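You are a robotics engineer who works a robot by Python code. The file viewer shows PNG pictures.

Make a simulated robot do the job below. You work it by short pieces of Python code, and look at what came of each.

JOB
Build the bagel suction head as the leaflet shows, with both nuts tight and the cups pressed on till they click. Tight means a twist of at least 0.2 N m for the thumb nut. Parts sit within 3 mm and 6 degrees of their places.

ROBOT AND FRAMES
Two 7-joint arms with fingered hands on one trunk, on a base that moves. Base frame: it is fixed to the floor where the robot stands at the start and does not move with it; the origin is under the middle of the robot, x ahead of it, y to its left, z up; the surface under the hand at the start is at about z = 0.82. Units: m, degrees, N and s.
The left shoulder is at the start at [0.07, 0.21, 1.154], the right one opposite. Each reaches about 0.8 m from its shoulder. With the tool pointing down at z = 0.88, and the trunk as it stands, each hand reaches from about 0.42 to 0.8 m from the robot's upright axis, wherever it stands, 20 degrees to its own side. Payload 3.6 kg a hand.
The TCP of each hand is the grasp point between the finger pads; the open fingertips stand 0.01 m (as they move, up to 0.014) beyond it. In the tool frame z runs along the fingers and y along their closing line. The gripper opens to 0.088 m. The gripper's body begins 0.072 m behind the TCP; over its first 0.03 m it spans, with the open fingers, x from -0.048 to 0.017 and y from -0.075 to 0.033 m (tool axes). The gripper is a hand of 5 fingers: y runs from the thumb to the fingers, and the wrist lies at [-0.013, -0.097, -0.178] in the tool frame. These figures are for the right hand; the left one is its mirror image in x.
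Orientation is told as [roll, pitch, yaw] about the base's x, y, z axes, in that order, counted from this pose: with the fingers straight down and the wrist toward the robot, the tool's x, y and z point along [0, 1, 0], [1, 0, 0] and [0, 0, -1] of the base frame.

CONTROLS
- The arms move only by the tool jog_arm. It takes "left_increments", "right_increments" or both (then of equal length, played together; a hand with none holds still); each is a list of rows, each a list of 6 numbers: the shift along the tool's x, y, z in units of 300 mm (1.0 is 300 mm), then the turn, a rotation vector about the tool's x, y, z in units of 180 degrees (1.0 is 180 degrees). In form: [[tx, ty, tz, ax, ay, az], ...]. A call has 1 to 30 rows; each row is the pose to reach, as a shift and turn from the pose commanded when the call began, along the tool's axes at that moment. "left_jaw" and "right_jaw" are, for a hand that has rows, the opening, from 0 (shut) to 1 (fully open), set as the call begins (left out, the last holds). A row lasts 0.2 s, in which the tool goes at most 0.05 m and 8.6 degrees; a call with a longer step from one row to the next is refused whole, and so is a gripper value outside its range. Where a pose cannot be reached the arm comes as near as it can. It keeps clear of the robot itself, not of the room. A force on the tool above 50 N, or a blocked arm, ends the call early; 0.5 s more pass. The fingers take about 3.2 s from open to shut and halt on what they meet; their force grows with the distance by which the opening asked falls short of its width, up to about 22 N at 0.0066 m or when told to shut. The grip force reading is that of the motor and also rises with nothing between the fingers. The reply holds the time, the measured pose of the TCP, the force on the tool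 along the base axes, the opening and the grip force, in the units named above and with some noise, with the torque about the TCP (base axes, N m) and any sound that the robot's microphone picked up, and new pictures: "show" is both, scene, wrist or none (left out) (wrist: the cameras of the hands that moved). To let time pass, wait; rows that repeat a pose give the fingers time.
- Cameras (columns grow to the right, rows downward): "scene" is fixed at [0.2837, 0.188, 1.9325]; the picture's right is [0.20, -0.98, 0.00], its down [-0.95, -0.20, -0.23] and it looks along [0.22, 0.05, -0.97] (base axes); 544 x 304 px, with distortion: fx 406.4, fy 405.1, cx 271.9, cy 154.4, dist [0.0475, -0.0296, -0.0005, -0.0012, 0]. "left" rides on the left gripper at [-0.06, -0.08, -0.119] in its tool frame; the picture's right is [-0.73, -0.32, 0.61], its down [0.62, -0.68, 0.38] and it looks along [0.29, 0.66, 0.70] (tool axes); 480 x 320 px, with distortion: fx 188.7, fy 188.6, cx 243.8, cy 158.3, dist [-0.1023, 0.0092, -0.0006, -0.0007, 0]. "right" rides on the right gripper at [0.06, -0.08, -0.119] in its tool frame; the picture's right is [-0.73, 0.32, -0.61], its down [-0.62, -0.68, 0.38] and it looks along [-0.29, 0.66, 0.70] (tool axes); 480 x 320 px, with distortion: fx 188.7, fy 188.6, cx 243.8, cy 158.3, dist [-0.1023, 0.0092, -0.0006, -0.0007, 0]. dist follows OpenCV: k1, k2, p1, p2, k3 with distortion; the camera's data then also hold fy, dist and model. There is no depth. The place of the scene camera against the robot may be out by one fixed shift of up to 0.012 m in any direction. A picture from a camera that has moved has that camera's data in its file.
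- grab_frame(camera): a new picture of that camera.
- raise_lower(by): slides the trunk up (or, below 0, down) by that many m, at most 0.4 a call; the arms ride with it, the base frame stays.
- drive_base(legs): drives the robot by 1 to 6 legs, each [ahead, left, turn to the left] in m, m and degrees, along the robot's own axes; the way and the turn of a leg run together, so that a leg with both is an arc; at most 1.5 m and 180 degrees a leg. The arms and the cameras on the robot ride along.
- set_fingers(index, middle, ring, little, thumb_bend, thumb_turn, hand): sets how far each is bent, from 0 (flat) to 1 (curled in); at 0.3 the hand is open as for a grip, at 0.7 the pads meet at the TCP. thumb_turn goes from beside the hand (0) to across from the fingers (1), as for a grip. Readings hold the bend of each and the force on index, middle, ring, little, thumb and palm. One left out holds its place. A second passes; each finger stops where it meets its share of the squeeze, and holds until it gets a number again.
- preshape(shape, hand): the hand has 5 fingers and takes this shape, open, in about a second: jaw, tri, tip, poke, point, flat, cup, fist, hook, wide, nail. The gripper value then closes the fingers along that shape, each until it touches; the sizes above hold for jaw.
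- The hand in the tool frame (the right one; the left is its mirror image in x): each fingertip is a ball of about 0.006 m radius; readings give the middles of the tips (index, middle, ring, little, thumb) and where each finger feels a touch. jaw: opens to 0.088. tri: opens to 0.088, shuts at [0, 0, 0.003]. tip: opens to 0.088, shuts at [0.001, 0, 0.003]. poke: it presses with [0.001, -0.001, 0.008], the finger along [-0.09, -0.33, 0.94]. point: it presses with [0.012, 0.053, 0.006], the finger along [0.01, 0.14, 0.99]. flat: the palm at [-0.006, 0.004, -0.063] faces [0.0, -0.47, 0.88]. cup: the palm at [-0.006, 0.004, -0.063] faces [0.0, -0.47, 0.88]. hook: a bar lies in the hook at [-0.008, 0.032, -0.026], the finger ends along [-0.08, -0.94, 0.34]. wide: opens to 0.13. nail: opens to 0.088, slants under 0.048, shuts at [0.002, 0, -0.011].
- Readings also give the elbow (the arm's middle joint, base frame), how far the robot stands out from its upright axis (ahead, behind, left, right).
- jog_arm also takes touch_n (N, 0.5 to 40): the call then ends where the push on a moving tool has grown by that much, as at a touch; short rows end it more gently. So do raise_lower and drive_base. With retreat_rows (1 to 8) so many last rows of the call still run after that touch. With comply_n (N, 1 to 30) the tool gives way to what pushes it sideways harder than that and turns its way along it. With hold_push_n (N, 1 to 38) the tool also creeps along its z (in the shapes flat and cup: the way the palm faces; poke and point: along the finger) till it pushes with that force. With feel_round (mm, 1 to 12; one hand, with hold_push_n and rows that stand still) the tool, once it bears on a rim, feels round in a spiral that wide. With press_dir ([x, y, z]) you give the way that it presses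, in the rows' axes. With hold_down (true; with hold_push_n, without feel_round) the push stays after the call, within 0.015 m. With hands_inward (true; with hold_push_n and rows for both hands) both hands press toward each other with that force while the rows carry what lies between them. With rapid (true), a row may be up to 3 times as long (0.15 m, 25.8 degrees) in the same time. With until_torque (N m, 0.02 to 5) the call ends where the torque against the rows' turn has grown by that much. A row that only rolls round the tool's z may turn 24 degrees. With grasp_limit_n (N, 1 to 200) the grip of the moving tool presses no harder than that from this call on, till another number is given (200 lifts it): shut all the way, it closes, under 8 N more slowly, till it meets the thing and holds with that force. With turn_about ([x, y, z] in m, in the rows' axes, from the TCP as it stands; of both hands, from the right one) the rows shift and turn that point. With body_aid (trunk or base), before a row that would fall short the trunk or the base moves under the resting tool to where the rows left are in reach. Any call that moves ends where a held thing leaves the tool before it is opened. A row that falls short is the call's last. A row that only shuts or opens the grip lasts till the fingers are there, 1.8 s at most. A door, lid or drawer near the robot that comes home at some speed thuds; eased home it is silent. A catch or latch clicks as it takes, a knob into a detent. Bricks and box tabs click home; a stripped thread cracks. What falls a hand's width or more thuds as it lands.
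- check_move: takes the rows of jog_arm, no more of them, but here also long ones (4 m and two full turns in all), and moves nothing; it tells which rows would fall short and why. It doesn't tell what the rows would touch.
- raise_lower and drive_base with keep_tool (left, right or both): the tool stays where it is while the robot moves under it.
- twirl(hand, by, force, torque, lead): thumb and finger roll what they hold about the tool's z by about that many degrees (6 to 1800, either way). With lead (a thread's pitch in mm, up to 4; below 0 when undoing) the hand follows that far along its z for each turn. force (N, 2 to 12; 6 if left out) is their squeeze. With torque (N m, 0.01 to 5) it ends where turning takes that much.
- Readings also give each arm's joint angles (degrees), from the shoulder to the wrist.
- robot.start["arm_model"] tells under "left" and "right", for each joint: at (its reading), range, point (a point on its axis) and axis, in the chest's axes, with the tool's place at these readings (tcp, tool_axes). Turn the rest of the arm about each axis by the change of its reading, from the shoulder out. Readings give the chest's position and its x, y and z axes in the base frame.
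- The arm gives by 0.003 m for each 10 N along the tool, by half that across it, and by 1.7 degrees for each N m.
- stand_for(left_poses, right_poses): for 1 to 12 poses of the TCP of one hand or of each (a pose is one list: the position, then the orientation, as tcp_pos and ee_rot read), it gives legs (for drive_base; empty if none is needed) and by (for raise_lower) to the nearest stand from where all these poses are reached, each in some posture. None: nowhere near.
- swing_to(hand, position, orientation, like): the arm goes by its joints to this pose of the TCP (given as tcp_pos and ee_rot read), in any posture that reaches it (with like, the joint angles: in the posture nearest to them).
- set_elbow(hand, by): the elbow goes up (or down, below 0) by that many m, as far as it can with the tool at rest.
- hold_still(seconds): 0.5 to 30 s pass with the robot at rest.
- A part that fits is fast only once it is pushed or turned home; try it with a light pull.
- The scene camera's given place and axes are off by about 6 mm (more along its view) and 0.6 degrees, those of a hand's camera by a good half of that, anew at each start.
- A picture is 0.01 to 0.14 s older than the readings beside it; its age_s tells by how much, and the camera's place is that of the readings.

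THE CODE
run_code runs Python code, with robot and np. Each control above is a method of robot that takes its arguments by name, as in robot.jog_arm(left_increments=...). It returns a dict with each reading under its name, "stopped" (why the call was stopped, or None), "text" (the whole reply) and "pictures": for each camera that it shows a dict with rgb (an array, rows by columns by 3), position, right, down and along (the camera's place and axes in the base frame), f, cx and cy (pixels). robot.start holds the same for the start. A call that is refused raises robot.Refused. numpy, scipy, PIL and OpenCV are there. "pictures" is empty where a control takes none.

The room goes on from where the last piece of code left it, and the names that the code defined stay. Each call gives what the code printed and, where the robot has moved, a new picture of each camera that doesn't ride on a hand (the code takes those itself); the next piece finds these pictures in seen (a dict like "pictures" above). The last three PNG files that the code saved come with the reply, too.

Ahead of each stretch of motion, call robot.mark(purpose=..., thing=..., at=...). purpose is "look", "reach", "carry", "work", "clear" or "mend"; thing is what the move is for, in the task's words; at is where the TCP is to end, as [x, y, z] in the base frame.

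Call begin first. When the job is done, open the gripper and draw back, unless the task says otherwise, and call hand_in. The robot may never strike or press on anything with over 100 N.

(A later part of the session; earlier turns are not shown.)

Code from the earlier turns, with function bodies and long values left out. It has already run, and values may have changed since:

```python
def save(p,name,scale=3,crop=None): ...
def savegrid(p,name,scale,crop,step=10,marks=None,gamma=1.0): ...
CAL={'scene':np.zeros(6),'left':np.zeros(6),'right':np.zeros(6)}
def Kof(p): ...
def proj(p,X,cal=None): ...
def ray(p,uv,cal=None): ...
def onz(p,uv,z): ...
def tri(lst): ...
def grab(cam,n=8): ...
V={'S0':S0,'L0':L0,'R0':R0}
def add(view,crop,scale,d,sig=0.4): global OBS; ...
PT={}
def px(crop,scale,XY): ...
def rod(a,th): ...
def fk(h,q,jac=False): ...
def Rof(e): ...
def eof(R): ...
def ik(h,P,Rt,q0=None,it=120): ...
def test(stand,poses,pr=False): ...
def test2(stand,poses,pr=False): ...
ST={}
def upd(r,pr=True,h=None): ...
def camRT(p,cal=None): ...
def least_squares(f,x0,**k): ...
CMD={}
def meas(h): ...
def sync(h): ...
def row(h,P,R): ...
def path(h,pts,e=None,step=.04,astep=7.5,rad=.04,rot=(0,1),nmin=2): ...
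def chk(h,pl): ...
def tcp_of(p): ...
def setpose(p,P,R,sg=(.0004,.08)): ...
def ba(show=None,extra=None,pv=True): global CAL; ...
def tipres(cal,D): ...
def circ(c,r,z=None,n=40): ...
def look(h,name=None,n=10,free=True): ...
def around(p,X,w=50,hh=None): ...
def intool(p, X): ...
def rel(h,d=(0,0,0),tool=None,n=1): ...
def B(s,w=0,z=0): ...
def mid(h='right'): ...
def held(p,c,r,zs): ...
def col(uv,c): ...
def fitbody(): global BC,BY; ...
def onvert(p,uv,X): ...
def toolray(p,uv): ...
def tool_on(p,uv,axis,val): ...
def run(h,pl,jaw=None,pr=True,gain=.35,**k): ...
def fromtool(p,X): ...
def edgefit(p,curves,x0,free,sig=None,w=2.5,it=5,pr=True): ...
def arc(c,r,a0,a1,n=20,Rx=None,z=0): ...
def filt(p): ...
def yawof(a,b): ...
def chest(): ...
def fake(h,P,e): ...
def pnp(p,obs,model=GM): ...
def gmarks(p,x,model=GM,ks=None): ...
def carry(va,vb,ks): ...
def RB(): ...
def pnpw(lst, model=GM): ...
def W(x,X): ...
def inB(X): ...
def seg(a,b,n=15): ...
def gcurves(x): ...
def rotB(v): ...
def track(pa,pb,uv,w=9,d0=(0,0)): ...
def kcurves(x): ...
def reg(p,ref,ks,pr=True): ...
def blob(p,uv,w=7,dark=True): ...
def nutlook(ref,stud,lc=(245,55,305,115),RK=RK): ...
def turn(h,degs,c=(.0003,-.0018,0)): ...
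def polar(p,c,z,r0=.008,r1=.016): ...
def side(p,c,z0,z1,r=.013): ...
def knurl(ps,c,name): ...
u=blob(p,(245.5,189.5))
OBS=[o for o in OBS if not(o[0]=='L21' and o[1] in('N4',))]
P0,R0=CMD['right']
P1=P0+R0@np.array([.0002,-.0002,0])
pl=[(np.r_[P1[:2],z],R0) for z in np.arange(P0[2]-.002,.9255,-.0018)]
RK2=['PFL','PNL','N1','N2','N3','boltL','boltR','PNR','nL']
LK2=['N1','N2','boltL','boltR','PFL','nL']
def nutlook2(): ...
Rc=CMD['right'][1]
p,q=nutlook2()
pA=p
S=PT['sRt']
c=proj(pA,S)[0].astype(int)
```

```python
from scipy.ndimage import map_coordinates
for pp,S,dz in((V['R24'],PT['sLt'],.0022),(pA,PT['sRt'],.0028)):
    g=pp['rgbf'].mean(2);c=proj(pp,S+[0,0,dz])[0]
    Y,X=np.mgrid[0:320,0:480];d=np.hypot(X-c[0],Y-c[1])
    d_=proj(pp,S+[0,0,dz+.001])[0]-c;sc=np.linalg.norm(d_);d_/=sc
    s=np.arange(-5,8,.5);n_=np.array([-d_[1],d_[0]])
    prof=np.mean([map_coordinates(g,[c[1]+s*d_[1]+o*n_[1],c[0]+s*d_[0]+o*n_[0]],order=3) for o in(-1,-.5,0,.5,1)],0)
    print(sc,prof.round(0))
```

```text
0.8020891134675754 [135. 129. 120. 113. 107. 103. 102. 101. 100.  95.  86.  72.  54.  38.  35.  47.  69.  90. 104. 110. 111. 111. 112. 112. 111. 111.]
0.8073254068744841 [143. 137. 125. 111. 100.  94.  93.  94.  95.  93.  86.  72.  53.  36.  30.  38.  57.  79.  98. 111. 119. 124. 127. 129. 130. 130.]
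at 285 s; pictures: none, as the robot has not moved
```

```python
r=upd(robot.twirl(hand='right',by=150,force=6,torque=.06),h='right')
print(r['text'])
CMD['right']=(.5*(meas('right')[0]+CMD['right'][0]),Rc)
p,q=nutlook2()
```

```text
t 297.3 stopped: the twist at the wrist rose to the torque asked for | fingers rolled: 145.0 ; strokes: 5 ; stopped: the twist at the wrist rose to the torque asked for
  right [0.5849, 0.2392, 0.9242] [-0.1, -0.1, 20.0] F [0.5, 0.0, -0.2] T [0.0, 0.0, -0.02] w 0.0278 gf 0.1 ff [0.0, 0.1, 0.1, 0.0, 0.0, 0.0] q [99.3, 37.3, -110.1, 120.4, -126.8, 54.7, -111.5]
time: 297.3
left_tcp_pos: [0.6438, 0.5889, 1.0012]
left_ee_rot: [0.2, -0.2, -76.1]
left_force: [0.6, 0.3, 0.3]
left_mean force: [0.11, 0.03, 0.27]
left_torque: [-0.04, -0.01, 0.0]
left_gripper_width: 0.0686
left_gripper_force: 0.1
left_shape: tri
left_bend: [0.4, 0.39, 0.95, 0.97, 0.39, 0.99]
left_finger forces: [0.0, 0.0, 0.1, 0.0, 0.1, 0.0]
left_fingertips: [[-0.0066, 0.0382, 0.0043], [0.0076, 0.0389, 0.0039], [0.0216, -0.0064, -0.0459], [0.0302, -0.0059, -0.0522], [0.0004, -0.0402, 0.0032]]
left_joint angles: [115.3, 75.1, -115.3, 100.7, 123.5, -61.6, -50.0]
left_elbow: [0.3725, 0.8233, 1.1849]
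right_tcp_pos: [0.5849, 0.2392, 0.9242]
right_ee_rot: [-0.1, -0.1, 20.0]
right_force: [0.5, 0.0, -0.2]
right_mean force: [-0.71, -0.85, 0.07]
right_torque: [0.0, 0.0, -0.02]
right_gripper_width: 0.0278
right_gripper_force: 0.1
right_shape: tip
right_bend: [0.58, 0.94, 0.95, 0.97, 0.6, 1.0]
right_finger forces: [0.0, 0.1, 0.1, 0.0, 0.0, 0.0]
right_fingertips: [[0.0057, 0.0187, 0.0031], [-0.0077, -0.0026, -0.0415], [-0.0208, -0.0055, -0.0469], [-0.0309, -0.0063, -0.0532], [-0.006, -0.0222, 0.0031]]
right_joint angles: [99.3, 37.3, -110.1, 120.4, -126.8, 54.7, -111.5]
right_elbow: [0.3849, -0.0653, 1.1848]
trunk travel left (down, up): [-0.689, 0.251]
robot x, y, heading: [0.1204, 0.3578, -9.6]
stands out: [0.534, 0.267, 0.567, 0.443]
chest position: [0.1245, 0.36, 1.153]
chest axes: [[0.986, -0.1665, -0.0027], [0.1665, 0.986, -0.001], [0.0028, 0.0005, 1.0]]
fingers rolled: 145.0
strokes: 5
stopped: the twist at the wrist rose to the torque asked for
reg 7 [ 0.0005 -0.0005  0.0007 -0.0006  0.0007  0.0029] rms 0.062
reg 6 [-0.      0.0006  0.0001 -0.0017 -0.0002 -0.0006] rms 0.084
hole px [244.5964 188.7822] stud [ 0.0014 -0.0013 -0.0002] hole on stud axis [0.0887 0.3125 4.4153]
at 297 s; pictures: scene, a.png, b.png
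```

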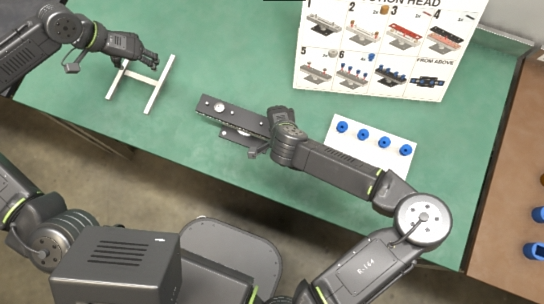

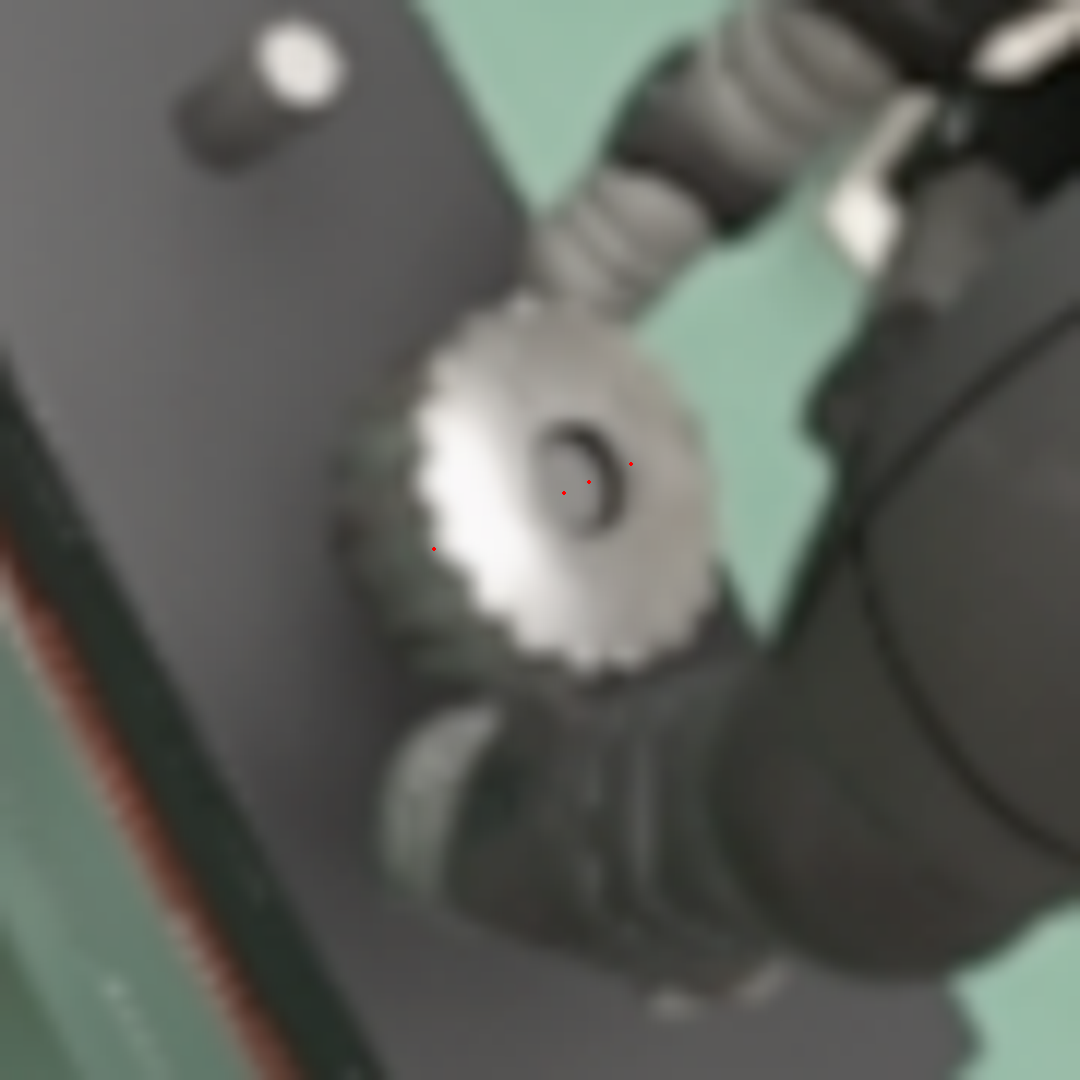

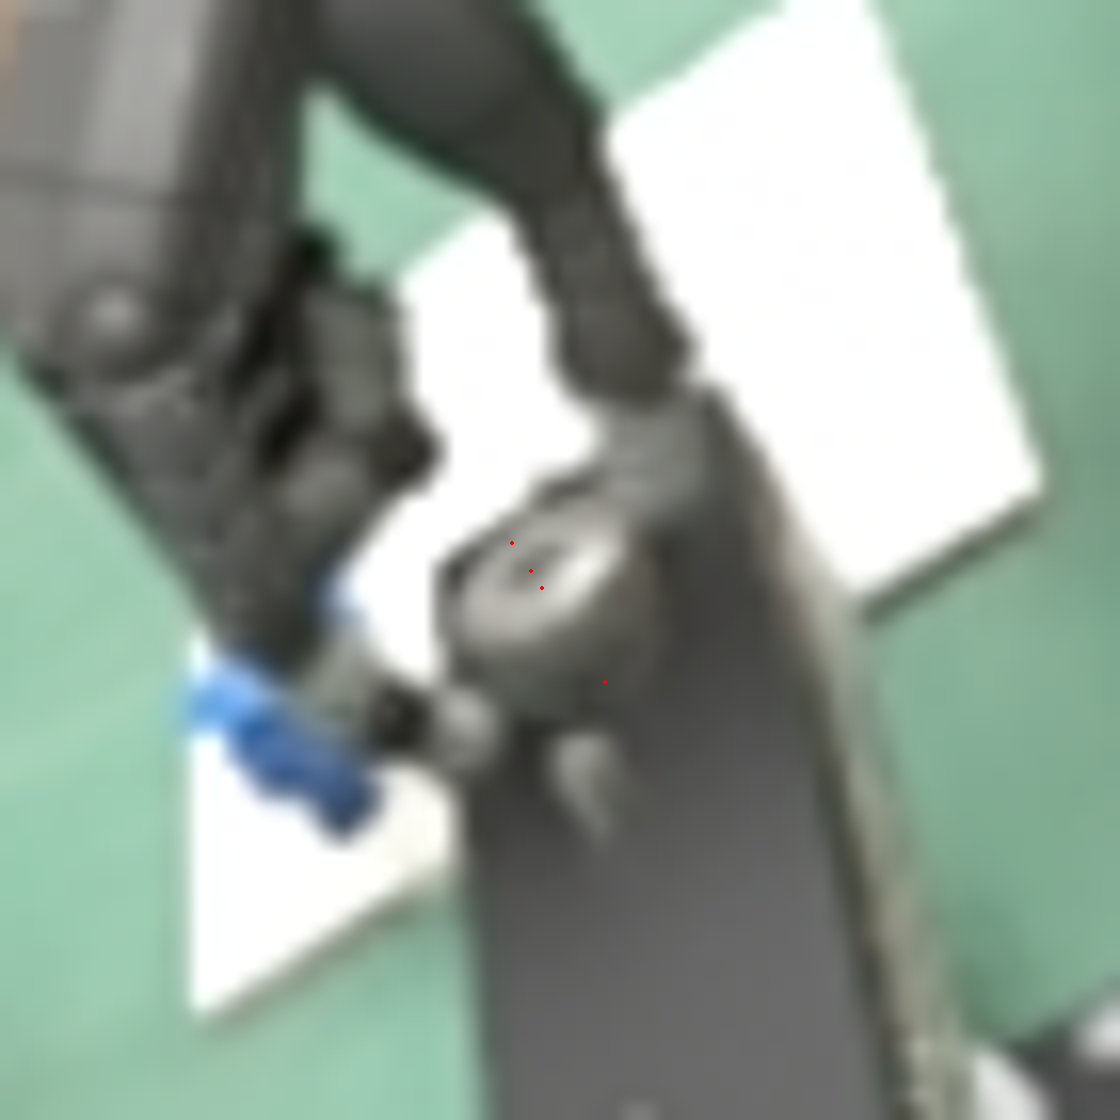

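```python
r=run('right',rel('right',tool=(.0009,.0003,0),n=2),jaw=.032/.088)
r=run('right',rel('right',n=5),jaw=0,grasp_limit_n=200)
print(ST['right_fingertips'])
p,q=nutlook2();pB=p
```

```text
t 298.1 stopped: None | right joints allow a turn about the tool's z of: [130.0, -30.0]
  right [0.5854, 0.2405, 0.925] [-0.1, -0.1, 20.0] F [0.7, 0.1, 0.2] T [0.01, -0.02, 0.01] w 0.03 gf 0.2 ff [0.1, 0.0, 0.0, 0.1, 0.0, 0.1] q [99.2, 37.0, -110.1, 120.3, -126.9, 54.8, -111.2]
   err mm [0.6 0.3 0.9] deg [-0.06 -0.13 -0.  ]
t 300.1 stopped: None | right joints allow a turn about the tool's z of: [130.0, -30.0]
  right [0.5846, 0.2397, 0.9246] [-0.1, -0.1, 20.0] F [-3.3, -0.9, 0.6] T [0.03, 0.01, 0.02] w 0.0157 gf 21.9 ff [20.6, 0.0, 0.0, 0.0, 23.3, 0.1] q [99.2, 37.1, -110.1, 120.4, -126.9, 54.8, -111.3]
   err mm [ 0.1 -0.5 -0. ] deg [-0.06 -0.13 -0.  ]
   touch [[-0.0004, 0.012, 0.0028], None, None, None, [-0.0005, -0.0151, 0.0026]]
   meanF [-1.8, -0.12, 0.23]
[[0.0001, 0.0138, 0.0027], [-0.0081, -0.0016, -0.0481], [-0.0209, -0.0061, -0.0533], [-0.03, -0.0059, -0.0583], [-0.0002, -0.0183, 0.0031]]
reg 7 [-0.0001  0.0001  0.0006 -0.0007  0.0015  0.0027] rms 0.062
reg 6 [ 0.      0.0004  0.0004 -0.0015  0.0002 -0.001 ] rms 0.06999999999999999
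hole px [245.8619 189.1302] stud [ 0.0003 -0.001  -0.0005] hole on stud axis [0.0938 0.3207 4.2956]
at 300 s; pictures: scene, a.png, b.png
```

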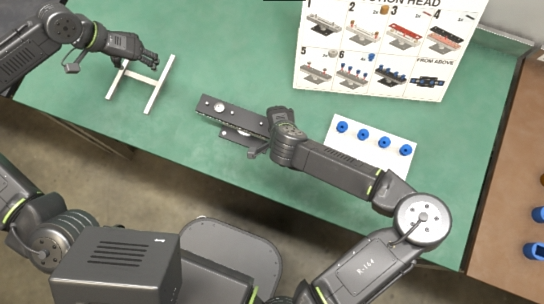

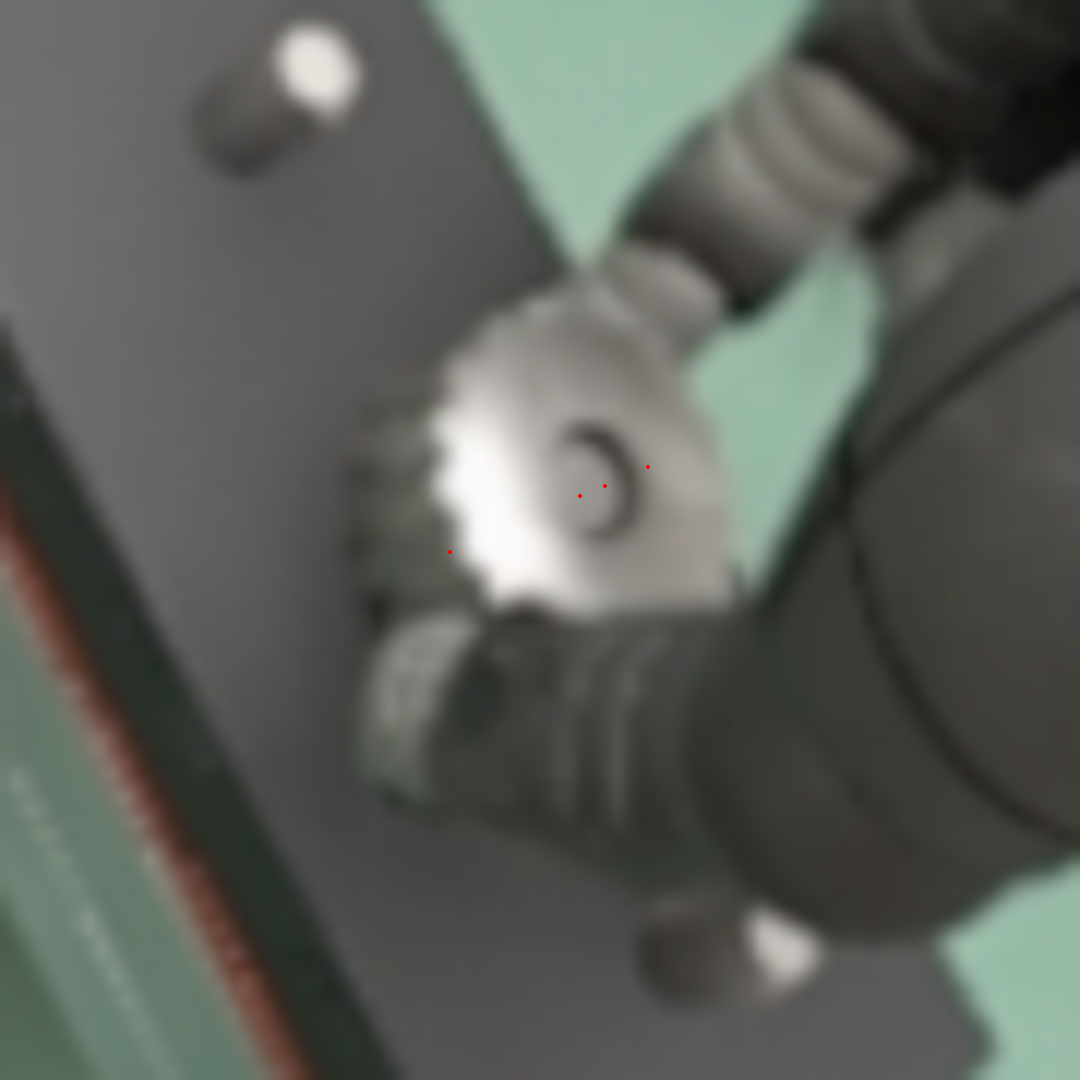

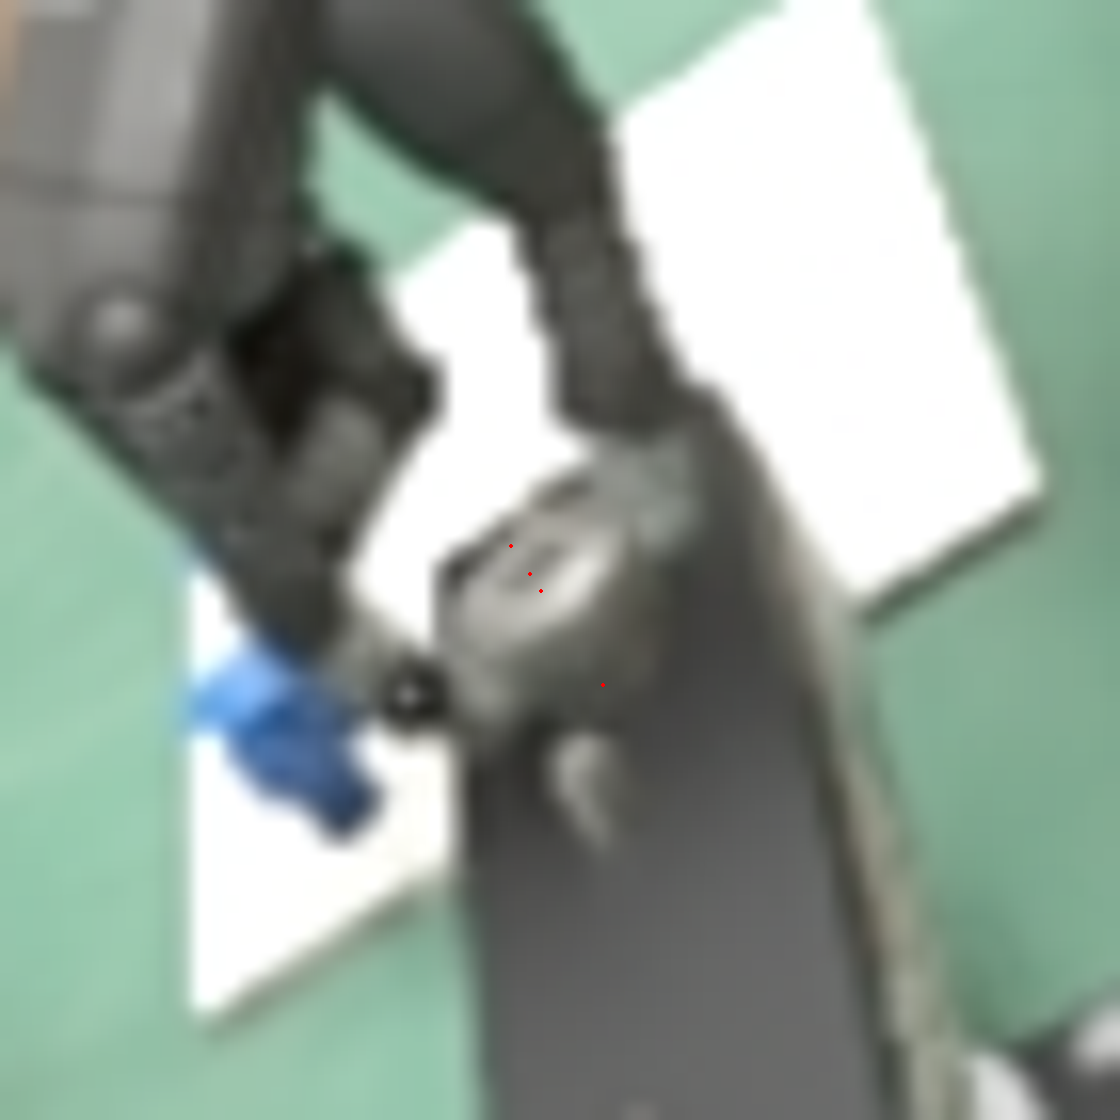

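```python
r=run('right',turn('right',np.arange(2.5,47.6,2.5),c=(.0003,-.001,0)),until_torque=.25,gain=0)
print(ST['right_fingertips'])
p=look('right',free=False)
savegrid(p,'a.png',12,(195,150,285,240),step=0,gamma=.7)
```

```text
t 304.8 stopped: stopped in row 13 (right hand): the torque grew by the amount asked; the commanded pose is now the measured one | right joints allow a turn about the tool's z of: [100.0, -50.0] ; stopped in row 13 (right hand): the torque grew by the amount asked; the commanded pose is now the measured one
  right [0.5847, 0.2399, 0.9244] [0.1, 0.4, -10.1] F [-0.8, -0.3, 0.2] T [-0.02, 0.04, 0.23] w 0.0155 gf 21.8 ff [23.2, 0.0, 0.0, 0.0, 24.0, 0.1] q [106.2, 25.8, -116.7, 120.1, -125.9, 71.4, -74.5]
   touch [[-0.0005, 0.0109, 0.0027], None, None, None, [-0.001, -0.0151, 0.0031]]
[[0.0001, 0.0138, 0.0027], [-0.0083, -0.0019, -0.0483], [-0.0206, -0.0036, -0.0551], [-0.0304, -0.0046, -0.0593], [-0.0012, -0.0186, 0.0031]]
at 305 s; pictures: scene, a.png
```

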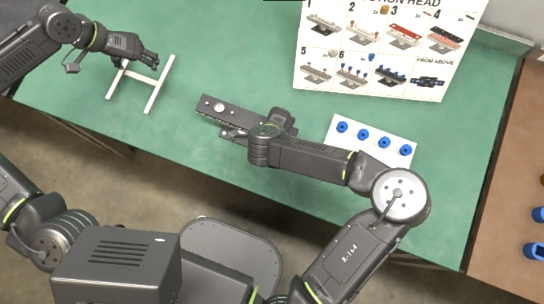

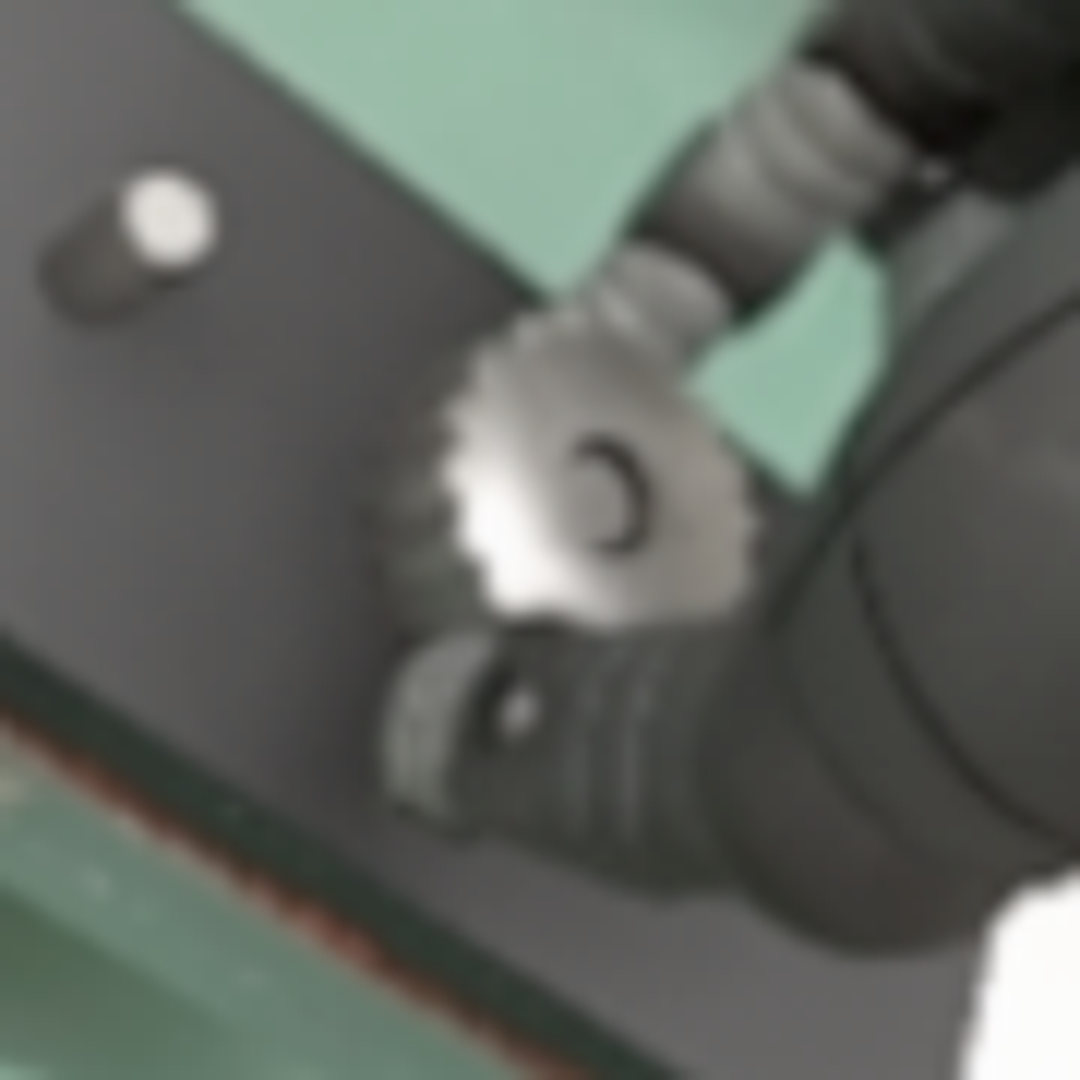

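```python
CMD['right']=(CMD['right'][0],Rof([0,0,-10.1]))
r=run('right',turn('right',[2.2,4.4,6.5,6.5],c=(.0003,-.001,0)),gain=0)
print(ST['right_fingertips'])
p2=look('right',free=False)
savegrid(p2,'a.png',12,(195,150,285,240),step=0,gamma=.7)
```

```text
t 305.8 stopped: None | right joints allow a turn about the tool's z of: [90.0, -60.0]
  right [0.5848, 0.24, 0.9243] [0.1, 0.5, -16.2] F [-2.3, -1.1, -0.8] T [0.0, -0.02, 0.3] w 0.0155 gf 21.4 ff [24.1, 0.0, 0.0, 0.0, 25.5, 0.1] q [109.3, 22.2, -119.8, 119.0, -122.7, 72.1, -67.2]
   err mm [0.5 0.4 0.1] deg [0.24 0.45 0.4 ]
   touch [[-0.0008, 0.0122, 0.0031], None, None, None, [-0.0018, -0.015, 0.0032]]
[[0.0001, 0.0138, 0.0027], [-0.0083, -0.0019, -0.0483], [-0.0206, -0.0036, -0.0551], [-0.0304, -0.0046, -0.0593], [-0.0012, -0.0186, 0.0031]]
at 306 s; pictures: scene, a.png
```

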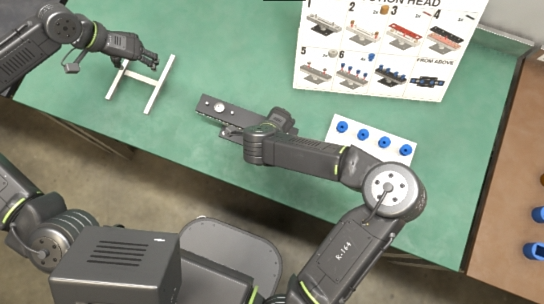

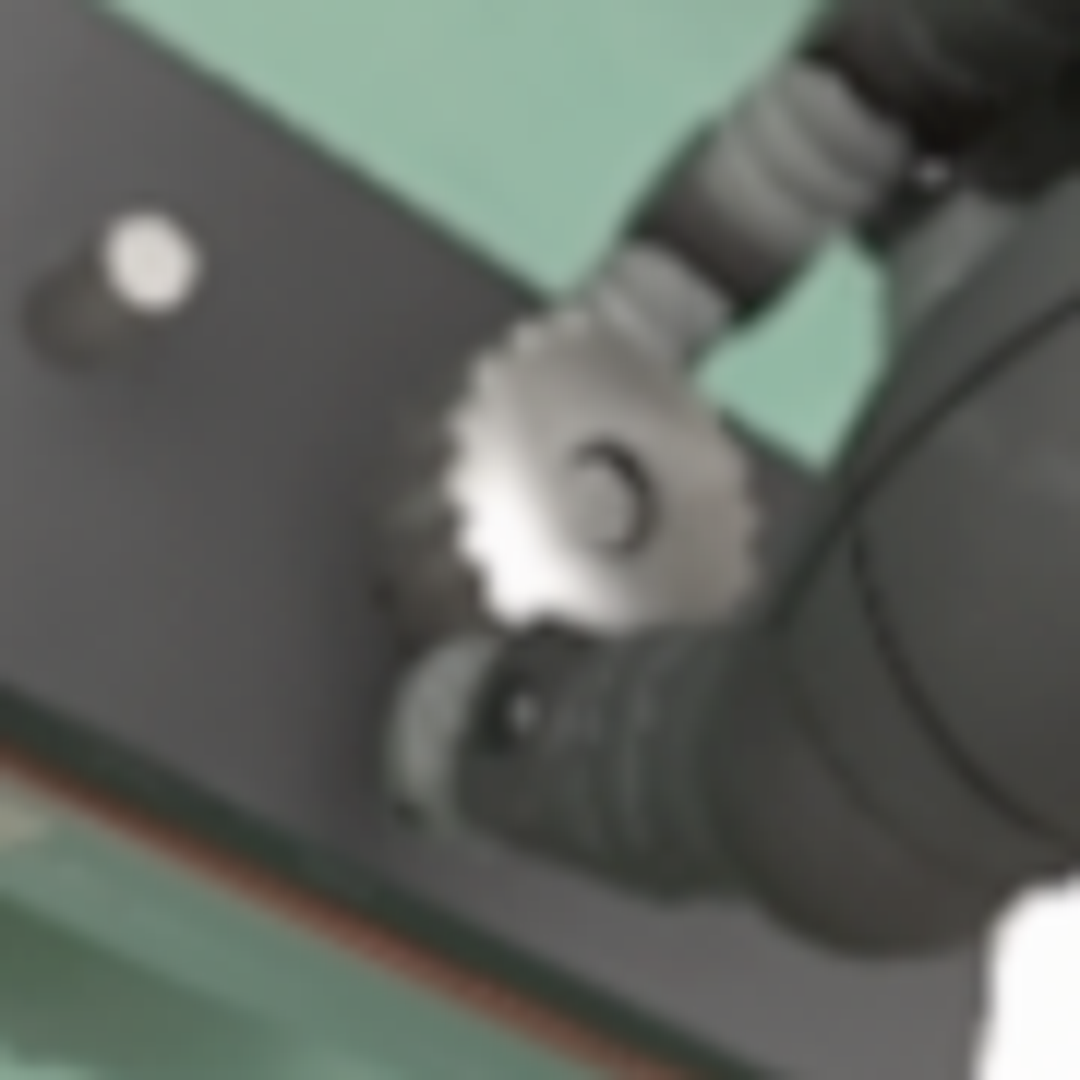

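```python
robot.mark(purpose='clear',thing='second thumb nut',at=[0.5845,0.2397,0.96])
r=run('right',rel('right',n=3),jaw=.044/.088)
C=PT['c1'];hov=np.array([C[0],C[1],0.888])
P0=CMD['right'][0]
pl=path('right',[[P0[0],P0[1],0.972],[C[0],C[1],0.94],hov],e=[0,0,0],rad=.028,rot=(.15,.9))
chk('right',pl)
robot.mark(purpose='reach',thing='first suction cup',at=[round(float(C[0]),4),round(float(C[1]),4),0.847])
r=run('right',pl,gain=0)
r=upd(robot.preshape(shape='tri',hand='right'),h='right')
print(ST['right_fingertips'])
p=look('right','R27');q=look('left','L23')
print(intool(p,C))
savegrid(p,'a.png',3,(0,0,480,320),step=0,marks=proj(p,np.array([PT[k] for k in ['c1','c2','c3','c4','tTL','tBL','tTR','tBR','N4','PNR','PFR','xLf']])))
savegrid(q,'b.png',9,(215,0,335,140),step=0,gamma=.8)
```

```text
t 307.8 stopped: None | right joints allow a turn about the tool's z of: [90.0, -60.0]
  right [0.5838, 0.2405, 0.924] [0.0, 0.3, -16.8] F [0.4, 1.0, 0.7] T [0.0, 0.0, -0.02] w 0.0441 gf 0.1 ff [0.0, 0.0, 0.1, 0.0, 0.0, 0.0] q [109.2, 22.0, -119.8, 119.0, -122.5, 72.6, -66.6]
   err mm [-0.8  0.7 -0.4] deg [ 0.09  0.29 -0.2 ]
   meanF [-0.38, -0.17, -0.3]
9 rows: every row is in reach
right fingertips at the last pose, as now bent (base frame): [[0.673, 0.063, 0.884], [0.642, 0.055, 0.927], [0.639, 0.042, 0.934], [0.638, 0.032, 0.94], [0.616, 0.063, 0.885]]
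t 310.6 stopped: None | right joints allow a turn about the tool's z of: [110.0, -20.0]
  right [0.6443, 0.0614, 0.8863] [0.1, 0.1, -0.2] F [0.1, 0.0, 0.9] T [-0.01, -0.04, 0.04] w 0.0442 gf 0.0 ff [0.0, 0.0, 0.0, 0.0, 0.1, 0.0] q [104.0, 49.0, -124.8, 105.0, -124.7, 42.1, -113.3]
   err mm [-1.  -1.5 -1.7] deg [ 0.1  0.1 -0.2]
t 311.5 stopped: None | 
  right [0.6447, 0.0626, 0.888] [0.1, 0.0, -0.2] F [1.1, -0.2, 0.8] T [0.01, -0.03, -0.01] w 0.0804 gf 0.1 ff [0.0, 0.1, 0.0, 0.0, 0.0, 0.0] q [104.0, 49.0, -124.7, 105.1, -124.7, 42.2, -113.2]
[[0.0069, 0.0495, 0.0018], [-0.0078, 0.0446, 0.0044], [-0.0213, -0.0052, -0.0467], [-0.0307, -0.0075, -0.052], [-0.0004, -0.0493, 0.0027]]
[0.0002 0.0003 0.034 ]
at 312 s; pictures: scene, a.png, b.png
```

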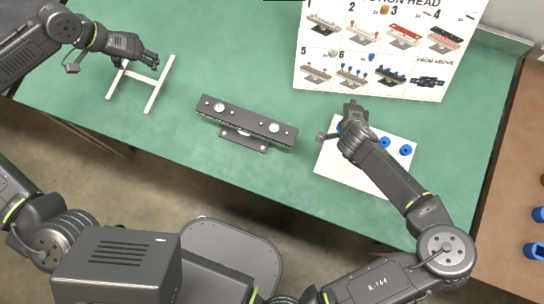

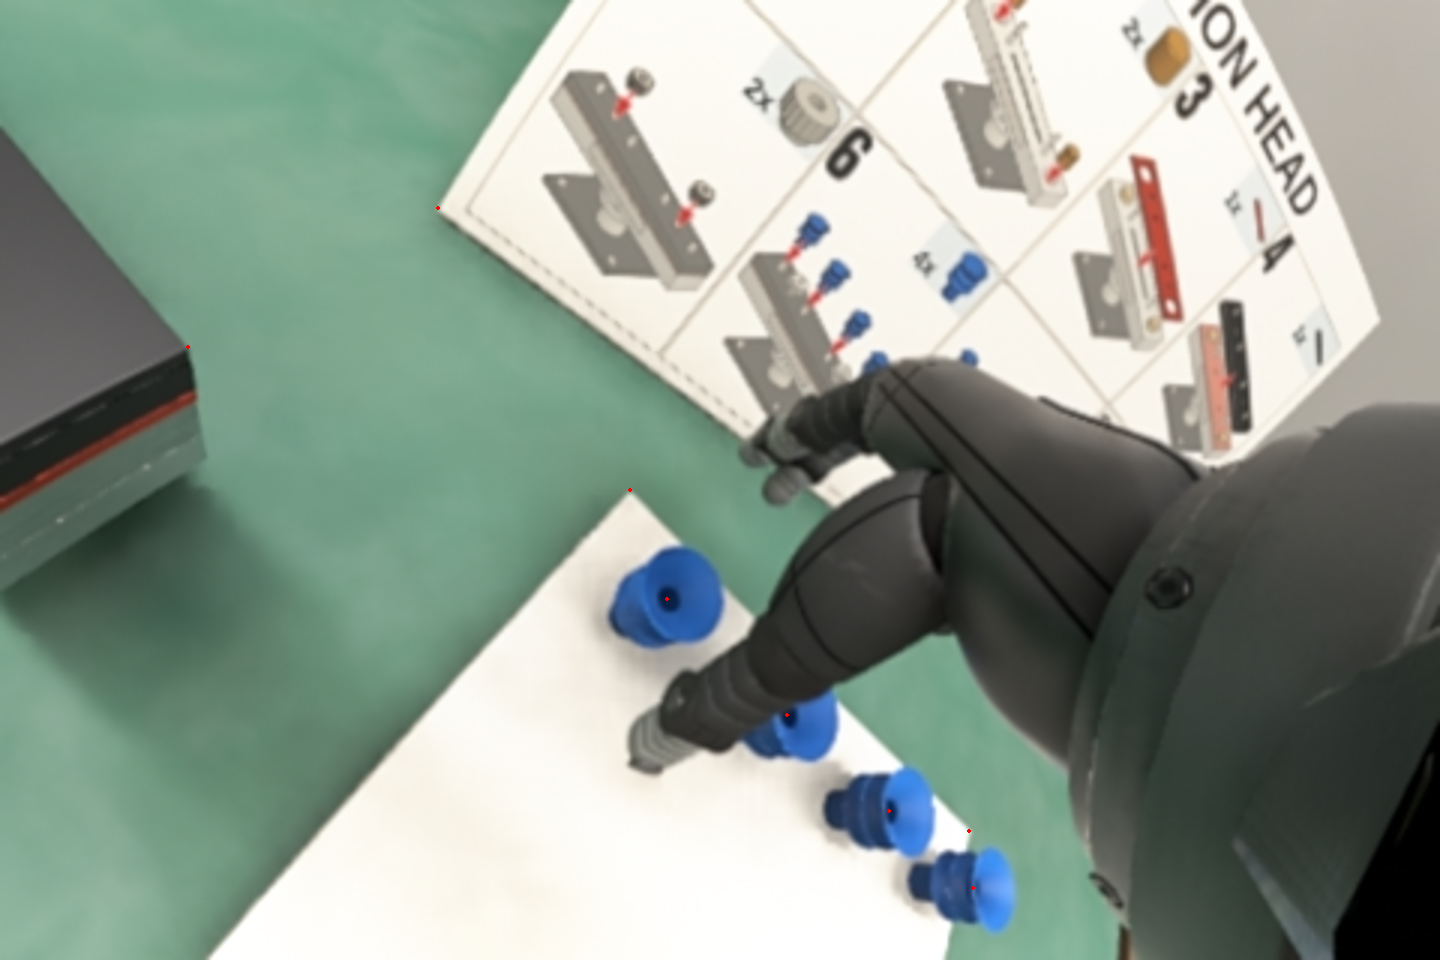

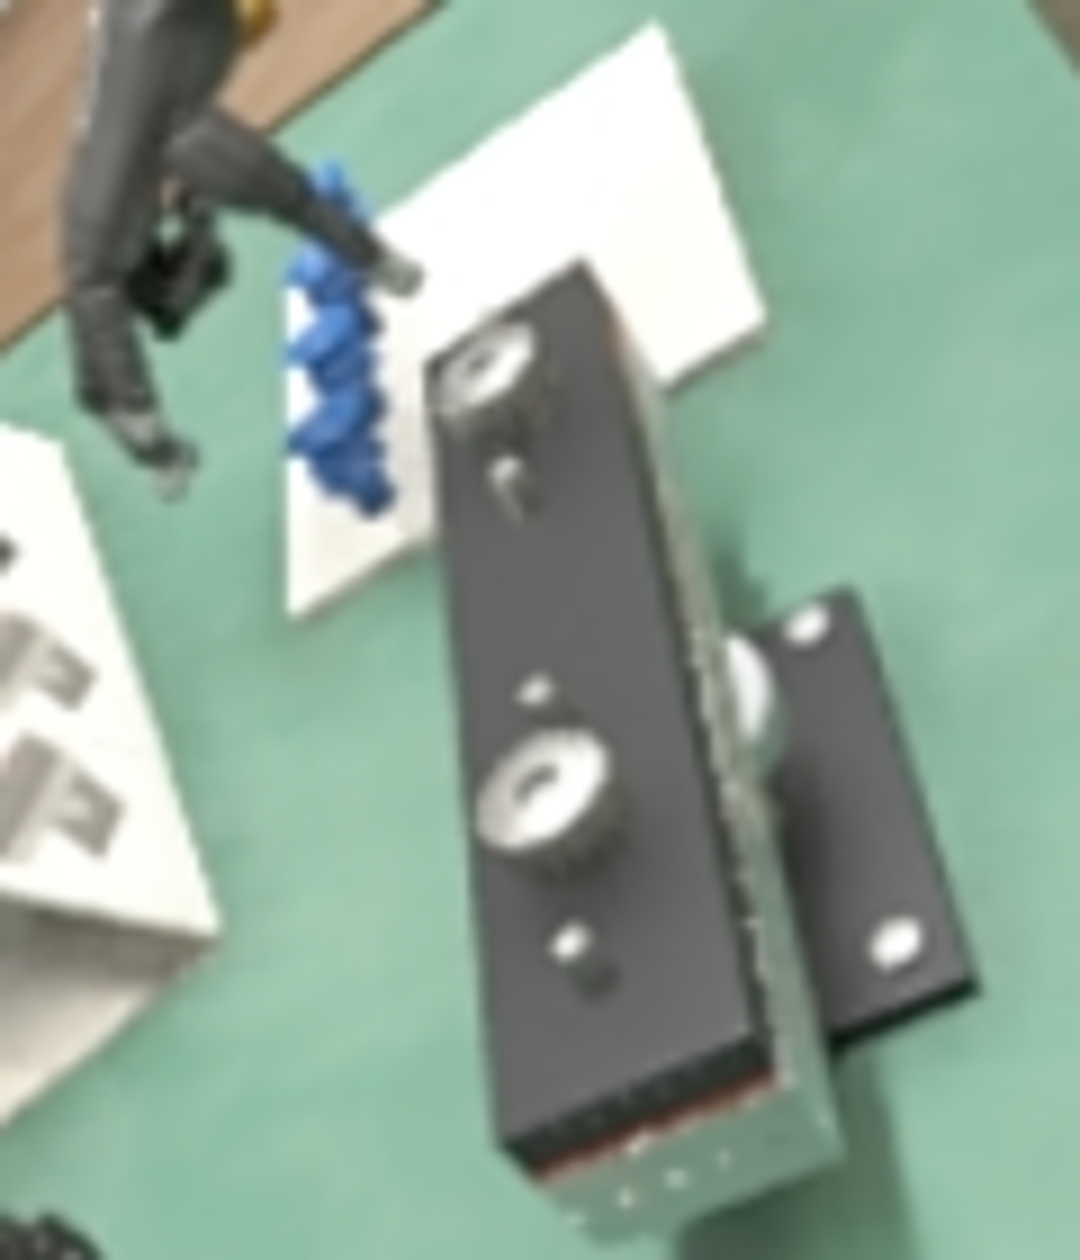

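```python
V['R27']['sg']=(.001,.15)
ub=[blob(p,proj(p,PT[k])[0],w=5) for k in('c1','c2','c3')]
add('R27',(0,0,480,320),3,{'xLf':(438,208),'tTL':(630,490),'tTR':(970,831),'PFR':(189,349),'c1':tuple((ub[0]+.5)*3),'c3':tuple((ub[2]+.5)*3)},.4)
ba(show=['c1','c2','c3','c4','N4'],pv=False);print(CAL['R27'],intool(p,PT['c1']))
PT['N4']=B(-.11,0,.0279)
def cupm(C,R=np.eye(3),n=24):
    # C: inner hole (29 mm above the base)
    return [np.array(C)+circ([0,0,z-.029],r_,n=n)@R.T for z,r_ in((0,.0073),(.015,.0135),(.024,.0135),(.0375,.0155))]
savegrid(p,'a.png',9,(190,170,350,320),step=0,gamma=.6)
savegrid(p,'b.png',9,(190,170,350,320),step=0,gamma=.6,marks=np.vstack([proj(p,c) for k in('c1','c3','c4') for c in cupm(PT[k])]))
```

```text
c1 [0.6453 0.0629 0.8539] sd [0.6 0.4 0.8] S0[-0.1 -0. ] L0[-0.2  0. ] R0[ 0.1 -0. ] R7[ 0.2 -0.1] R10[ 0.  -0.2] L9[0.3 0.3] R11[-0.  -0.1] R12[-0.  -0.1] R13[ 0.  -0.1] L15[ 0.2 -0.1] R16[-0.  -0.1] R25[-0.2  0.1] R27[-0.   0.1]
c2 [0.6352 0.0037 0.854 ] sd [0.6 0.5 0.8] S0[0.  0.1] L0[0.1 0.2] R0[ 0.1 -0.1] R1[-0.  -0.1] R7[-0.1  0.1] R10[ 0.1 -0. ] R11[ 0.1 -0. ] R12[ 0.2 -0. ] R13[ 0.2 -0. ] R16[0.2 0. ] R25[-0.4 -0.1]
c3 [ 0.6253 -0.0557  0.854 ] sd [0.6 0.6 0.8] S0[-0.  -0.1] L0[ 0. -0.] R0[ 0.1 -0. ] R1[0.1 0. ] R25[-0.2  0.2] R27[-0.1 -0. ]
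c4 [ 0.6153 -0.1149  0.854 ] sd [0.7 0.7 0.8] S0[ 0.1 -0. ] L0[ 0.2 -0.1] R0[-0.1  0.2] R1[ 0.1 -0. ] R10[ 0.  -0.1] R11[-0.  -0.1] R12[-0.  -0.1] R13[-0.  -0.1] R16[-0.1 -0. ]
scene [ 1.8 -1.9 18. ] [-0.2   0.25 -0.17] sd [2.9 4.  1.3] [0.21 0.14 0.06]
left [-0.2 -3.8 -3. ] [ 0.14 -0.08 -0.78] sd [0.5 0.4 0.7] [0.08 0.08 0.07]
right [-2.2  0.8 -5.2] [-0.24  0.01  0.24] sd [0.5 0.4 0.7] [0.08 0.08 0.06]
[ 0.0002  0.0002 -0.0004  0.0003  0.0002 -0.0006] [0.     0.0002 0.0336]
at 312 s; pictures: a.png, b.png
```

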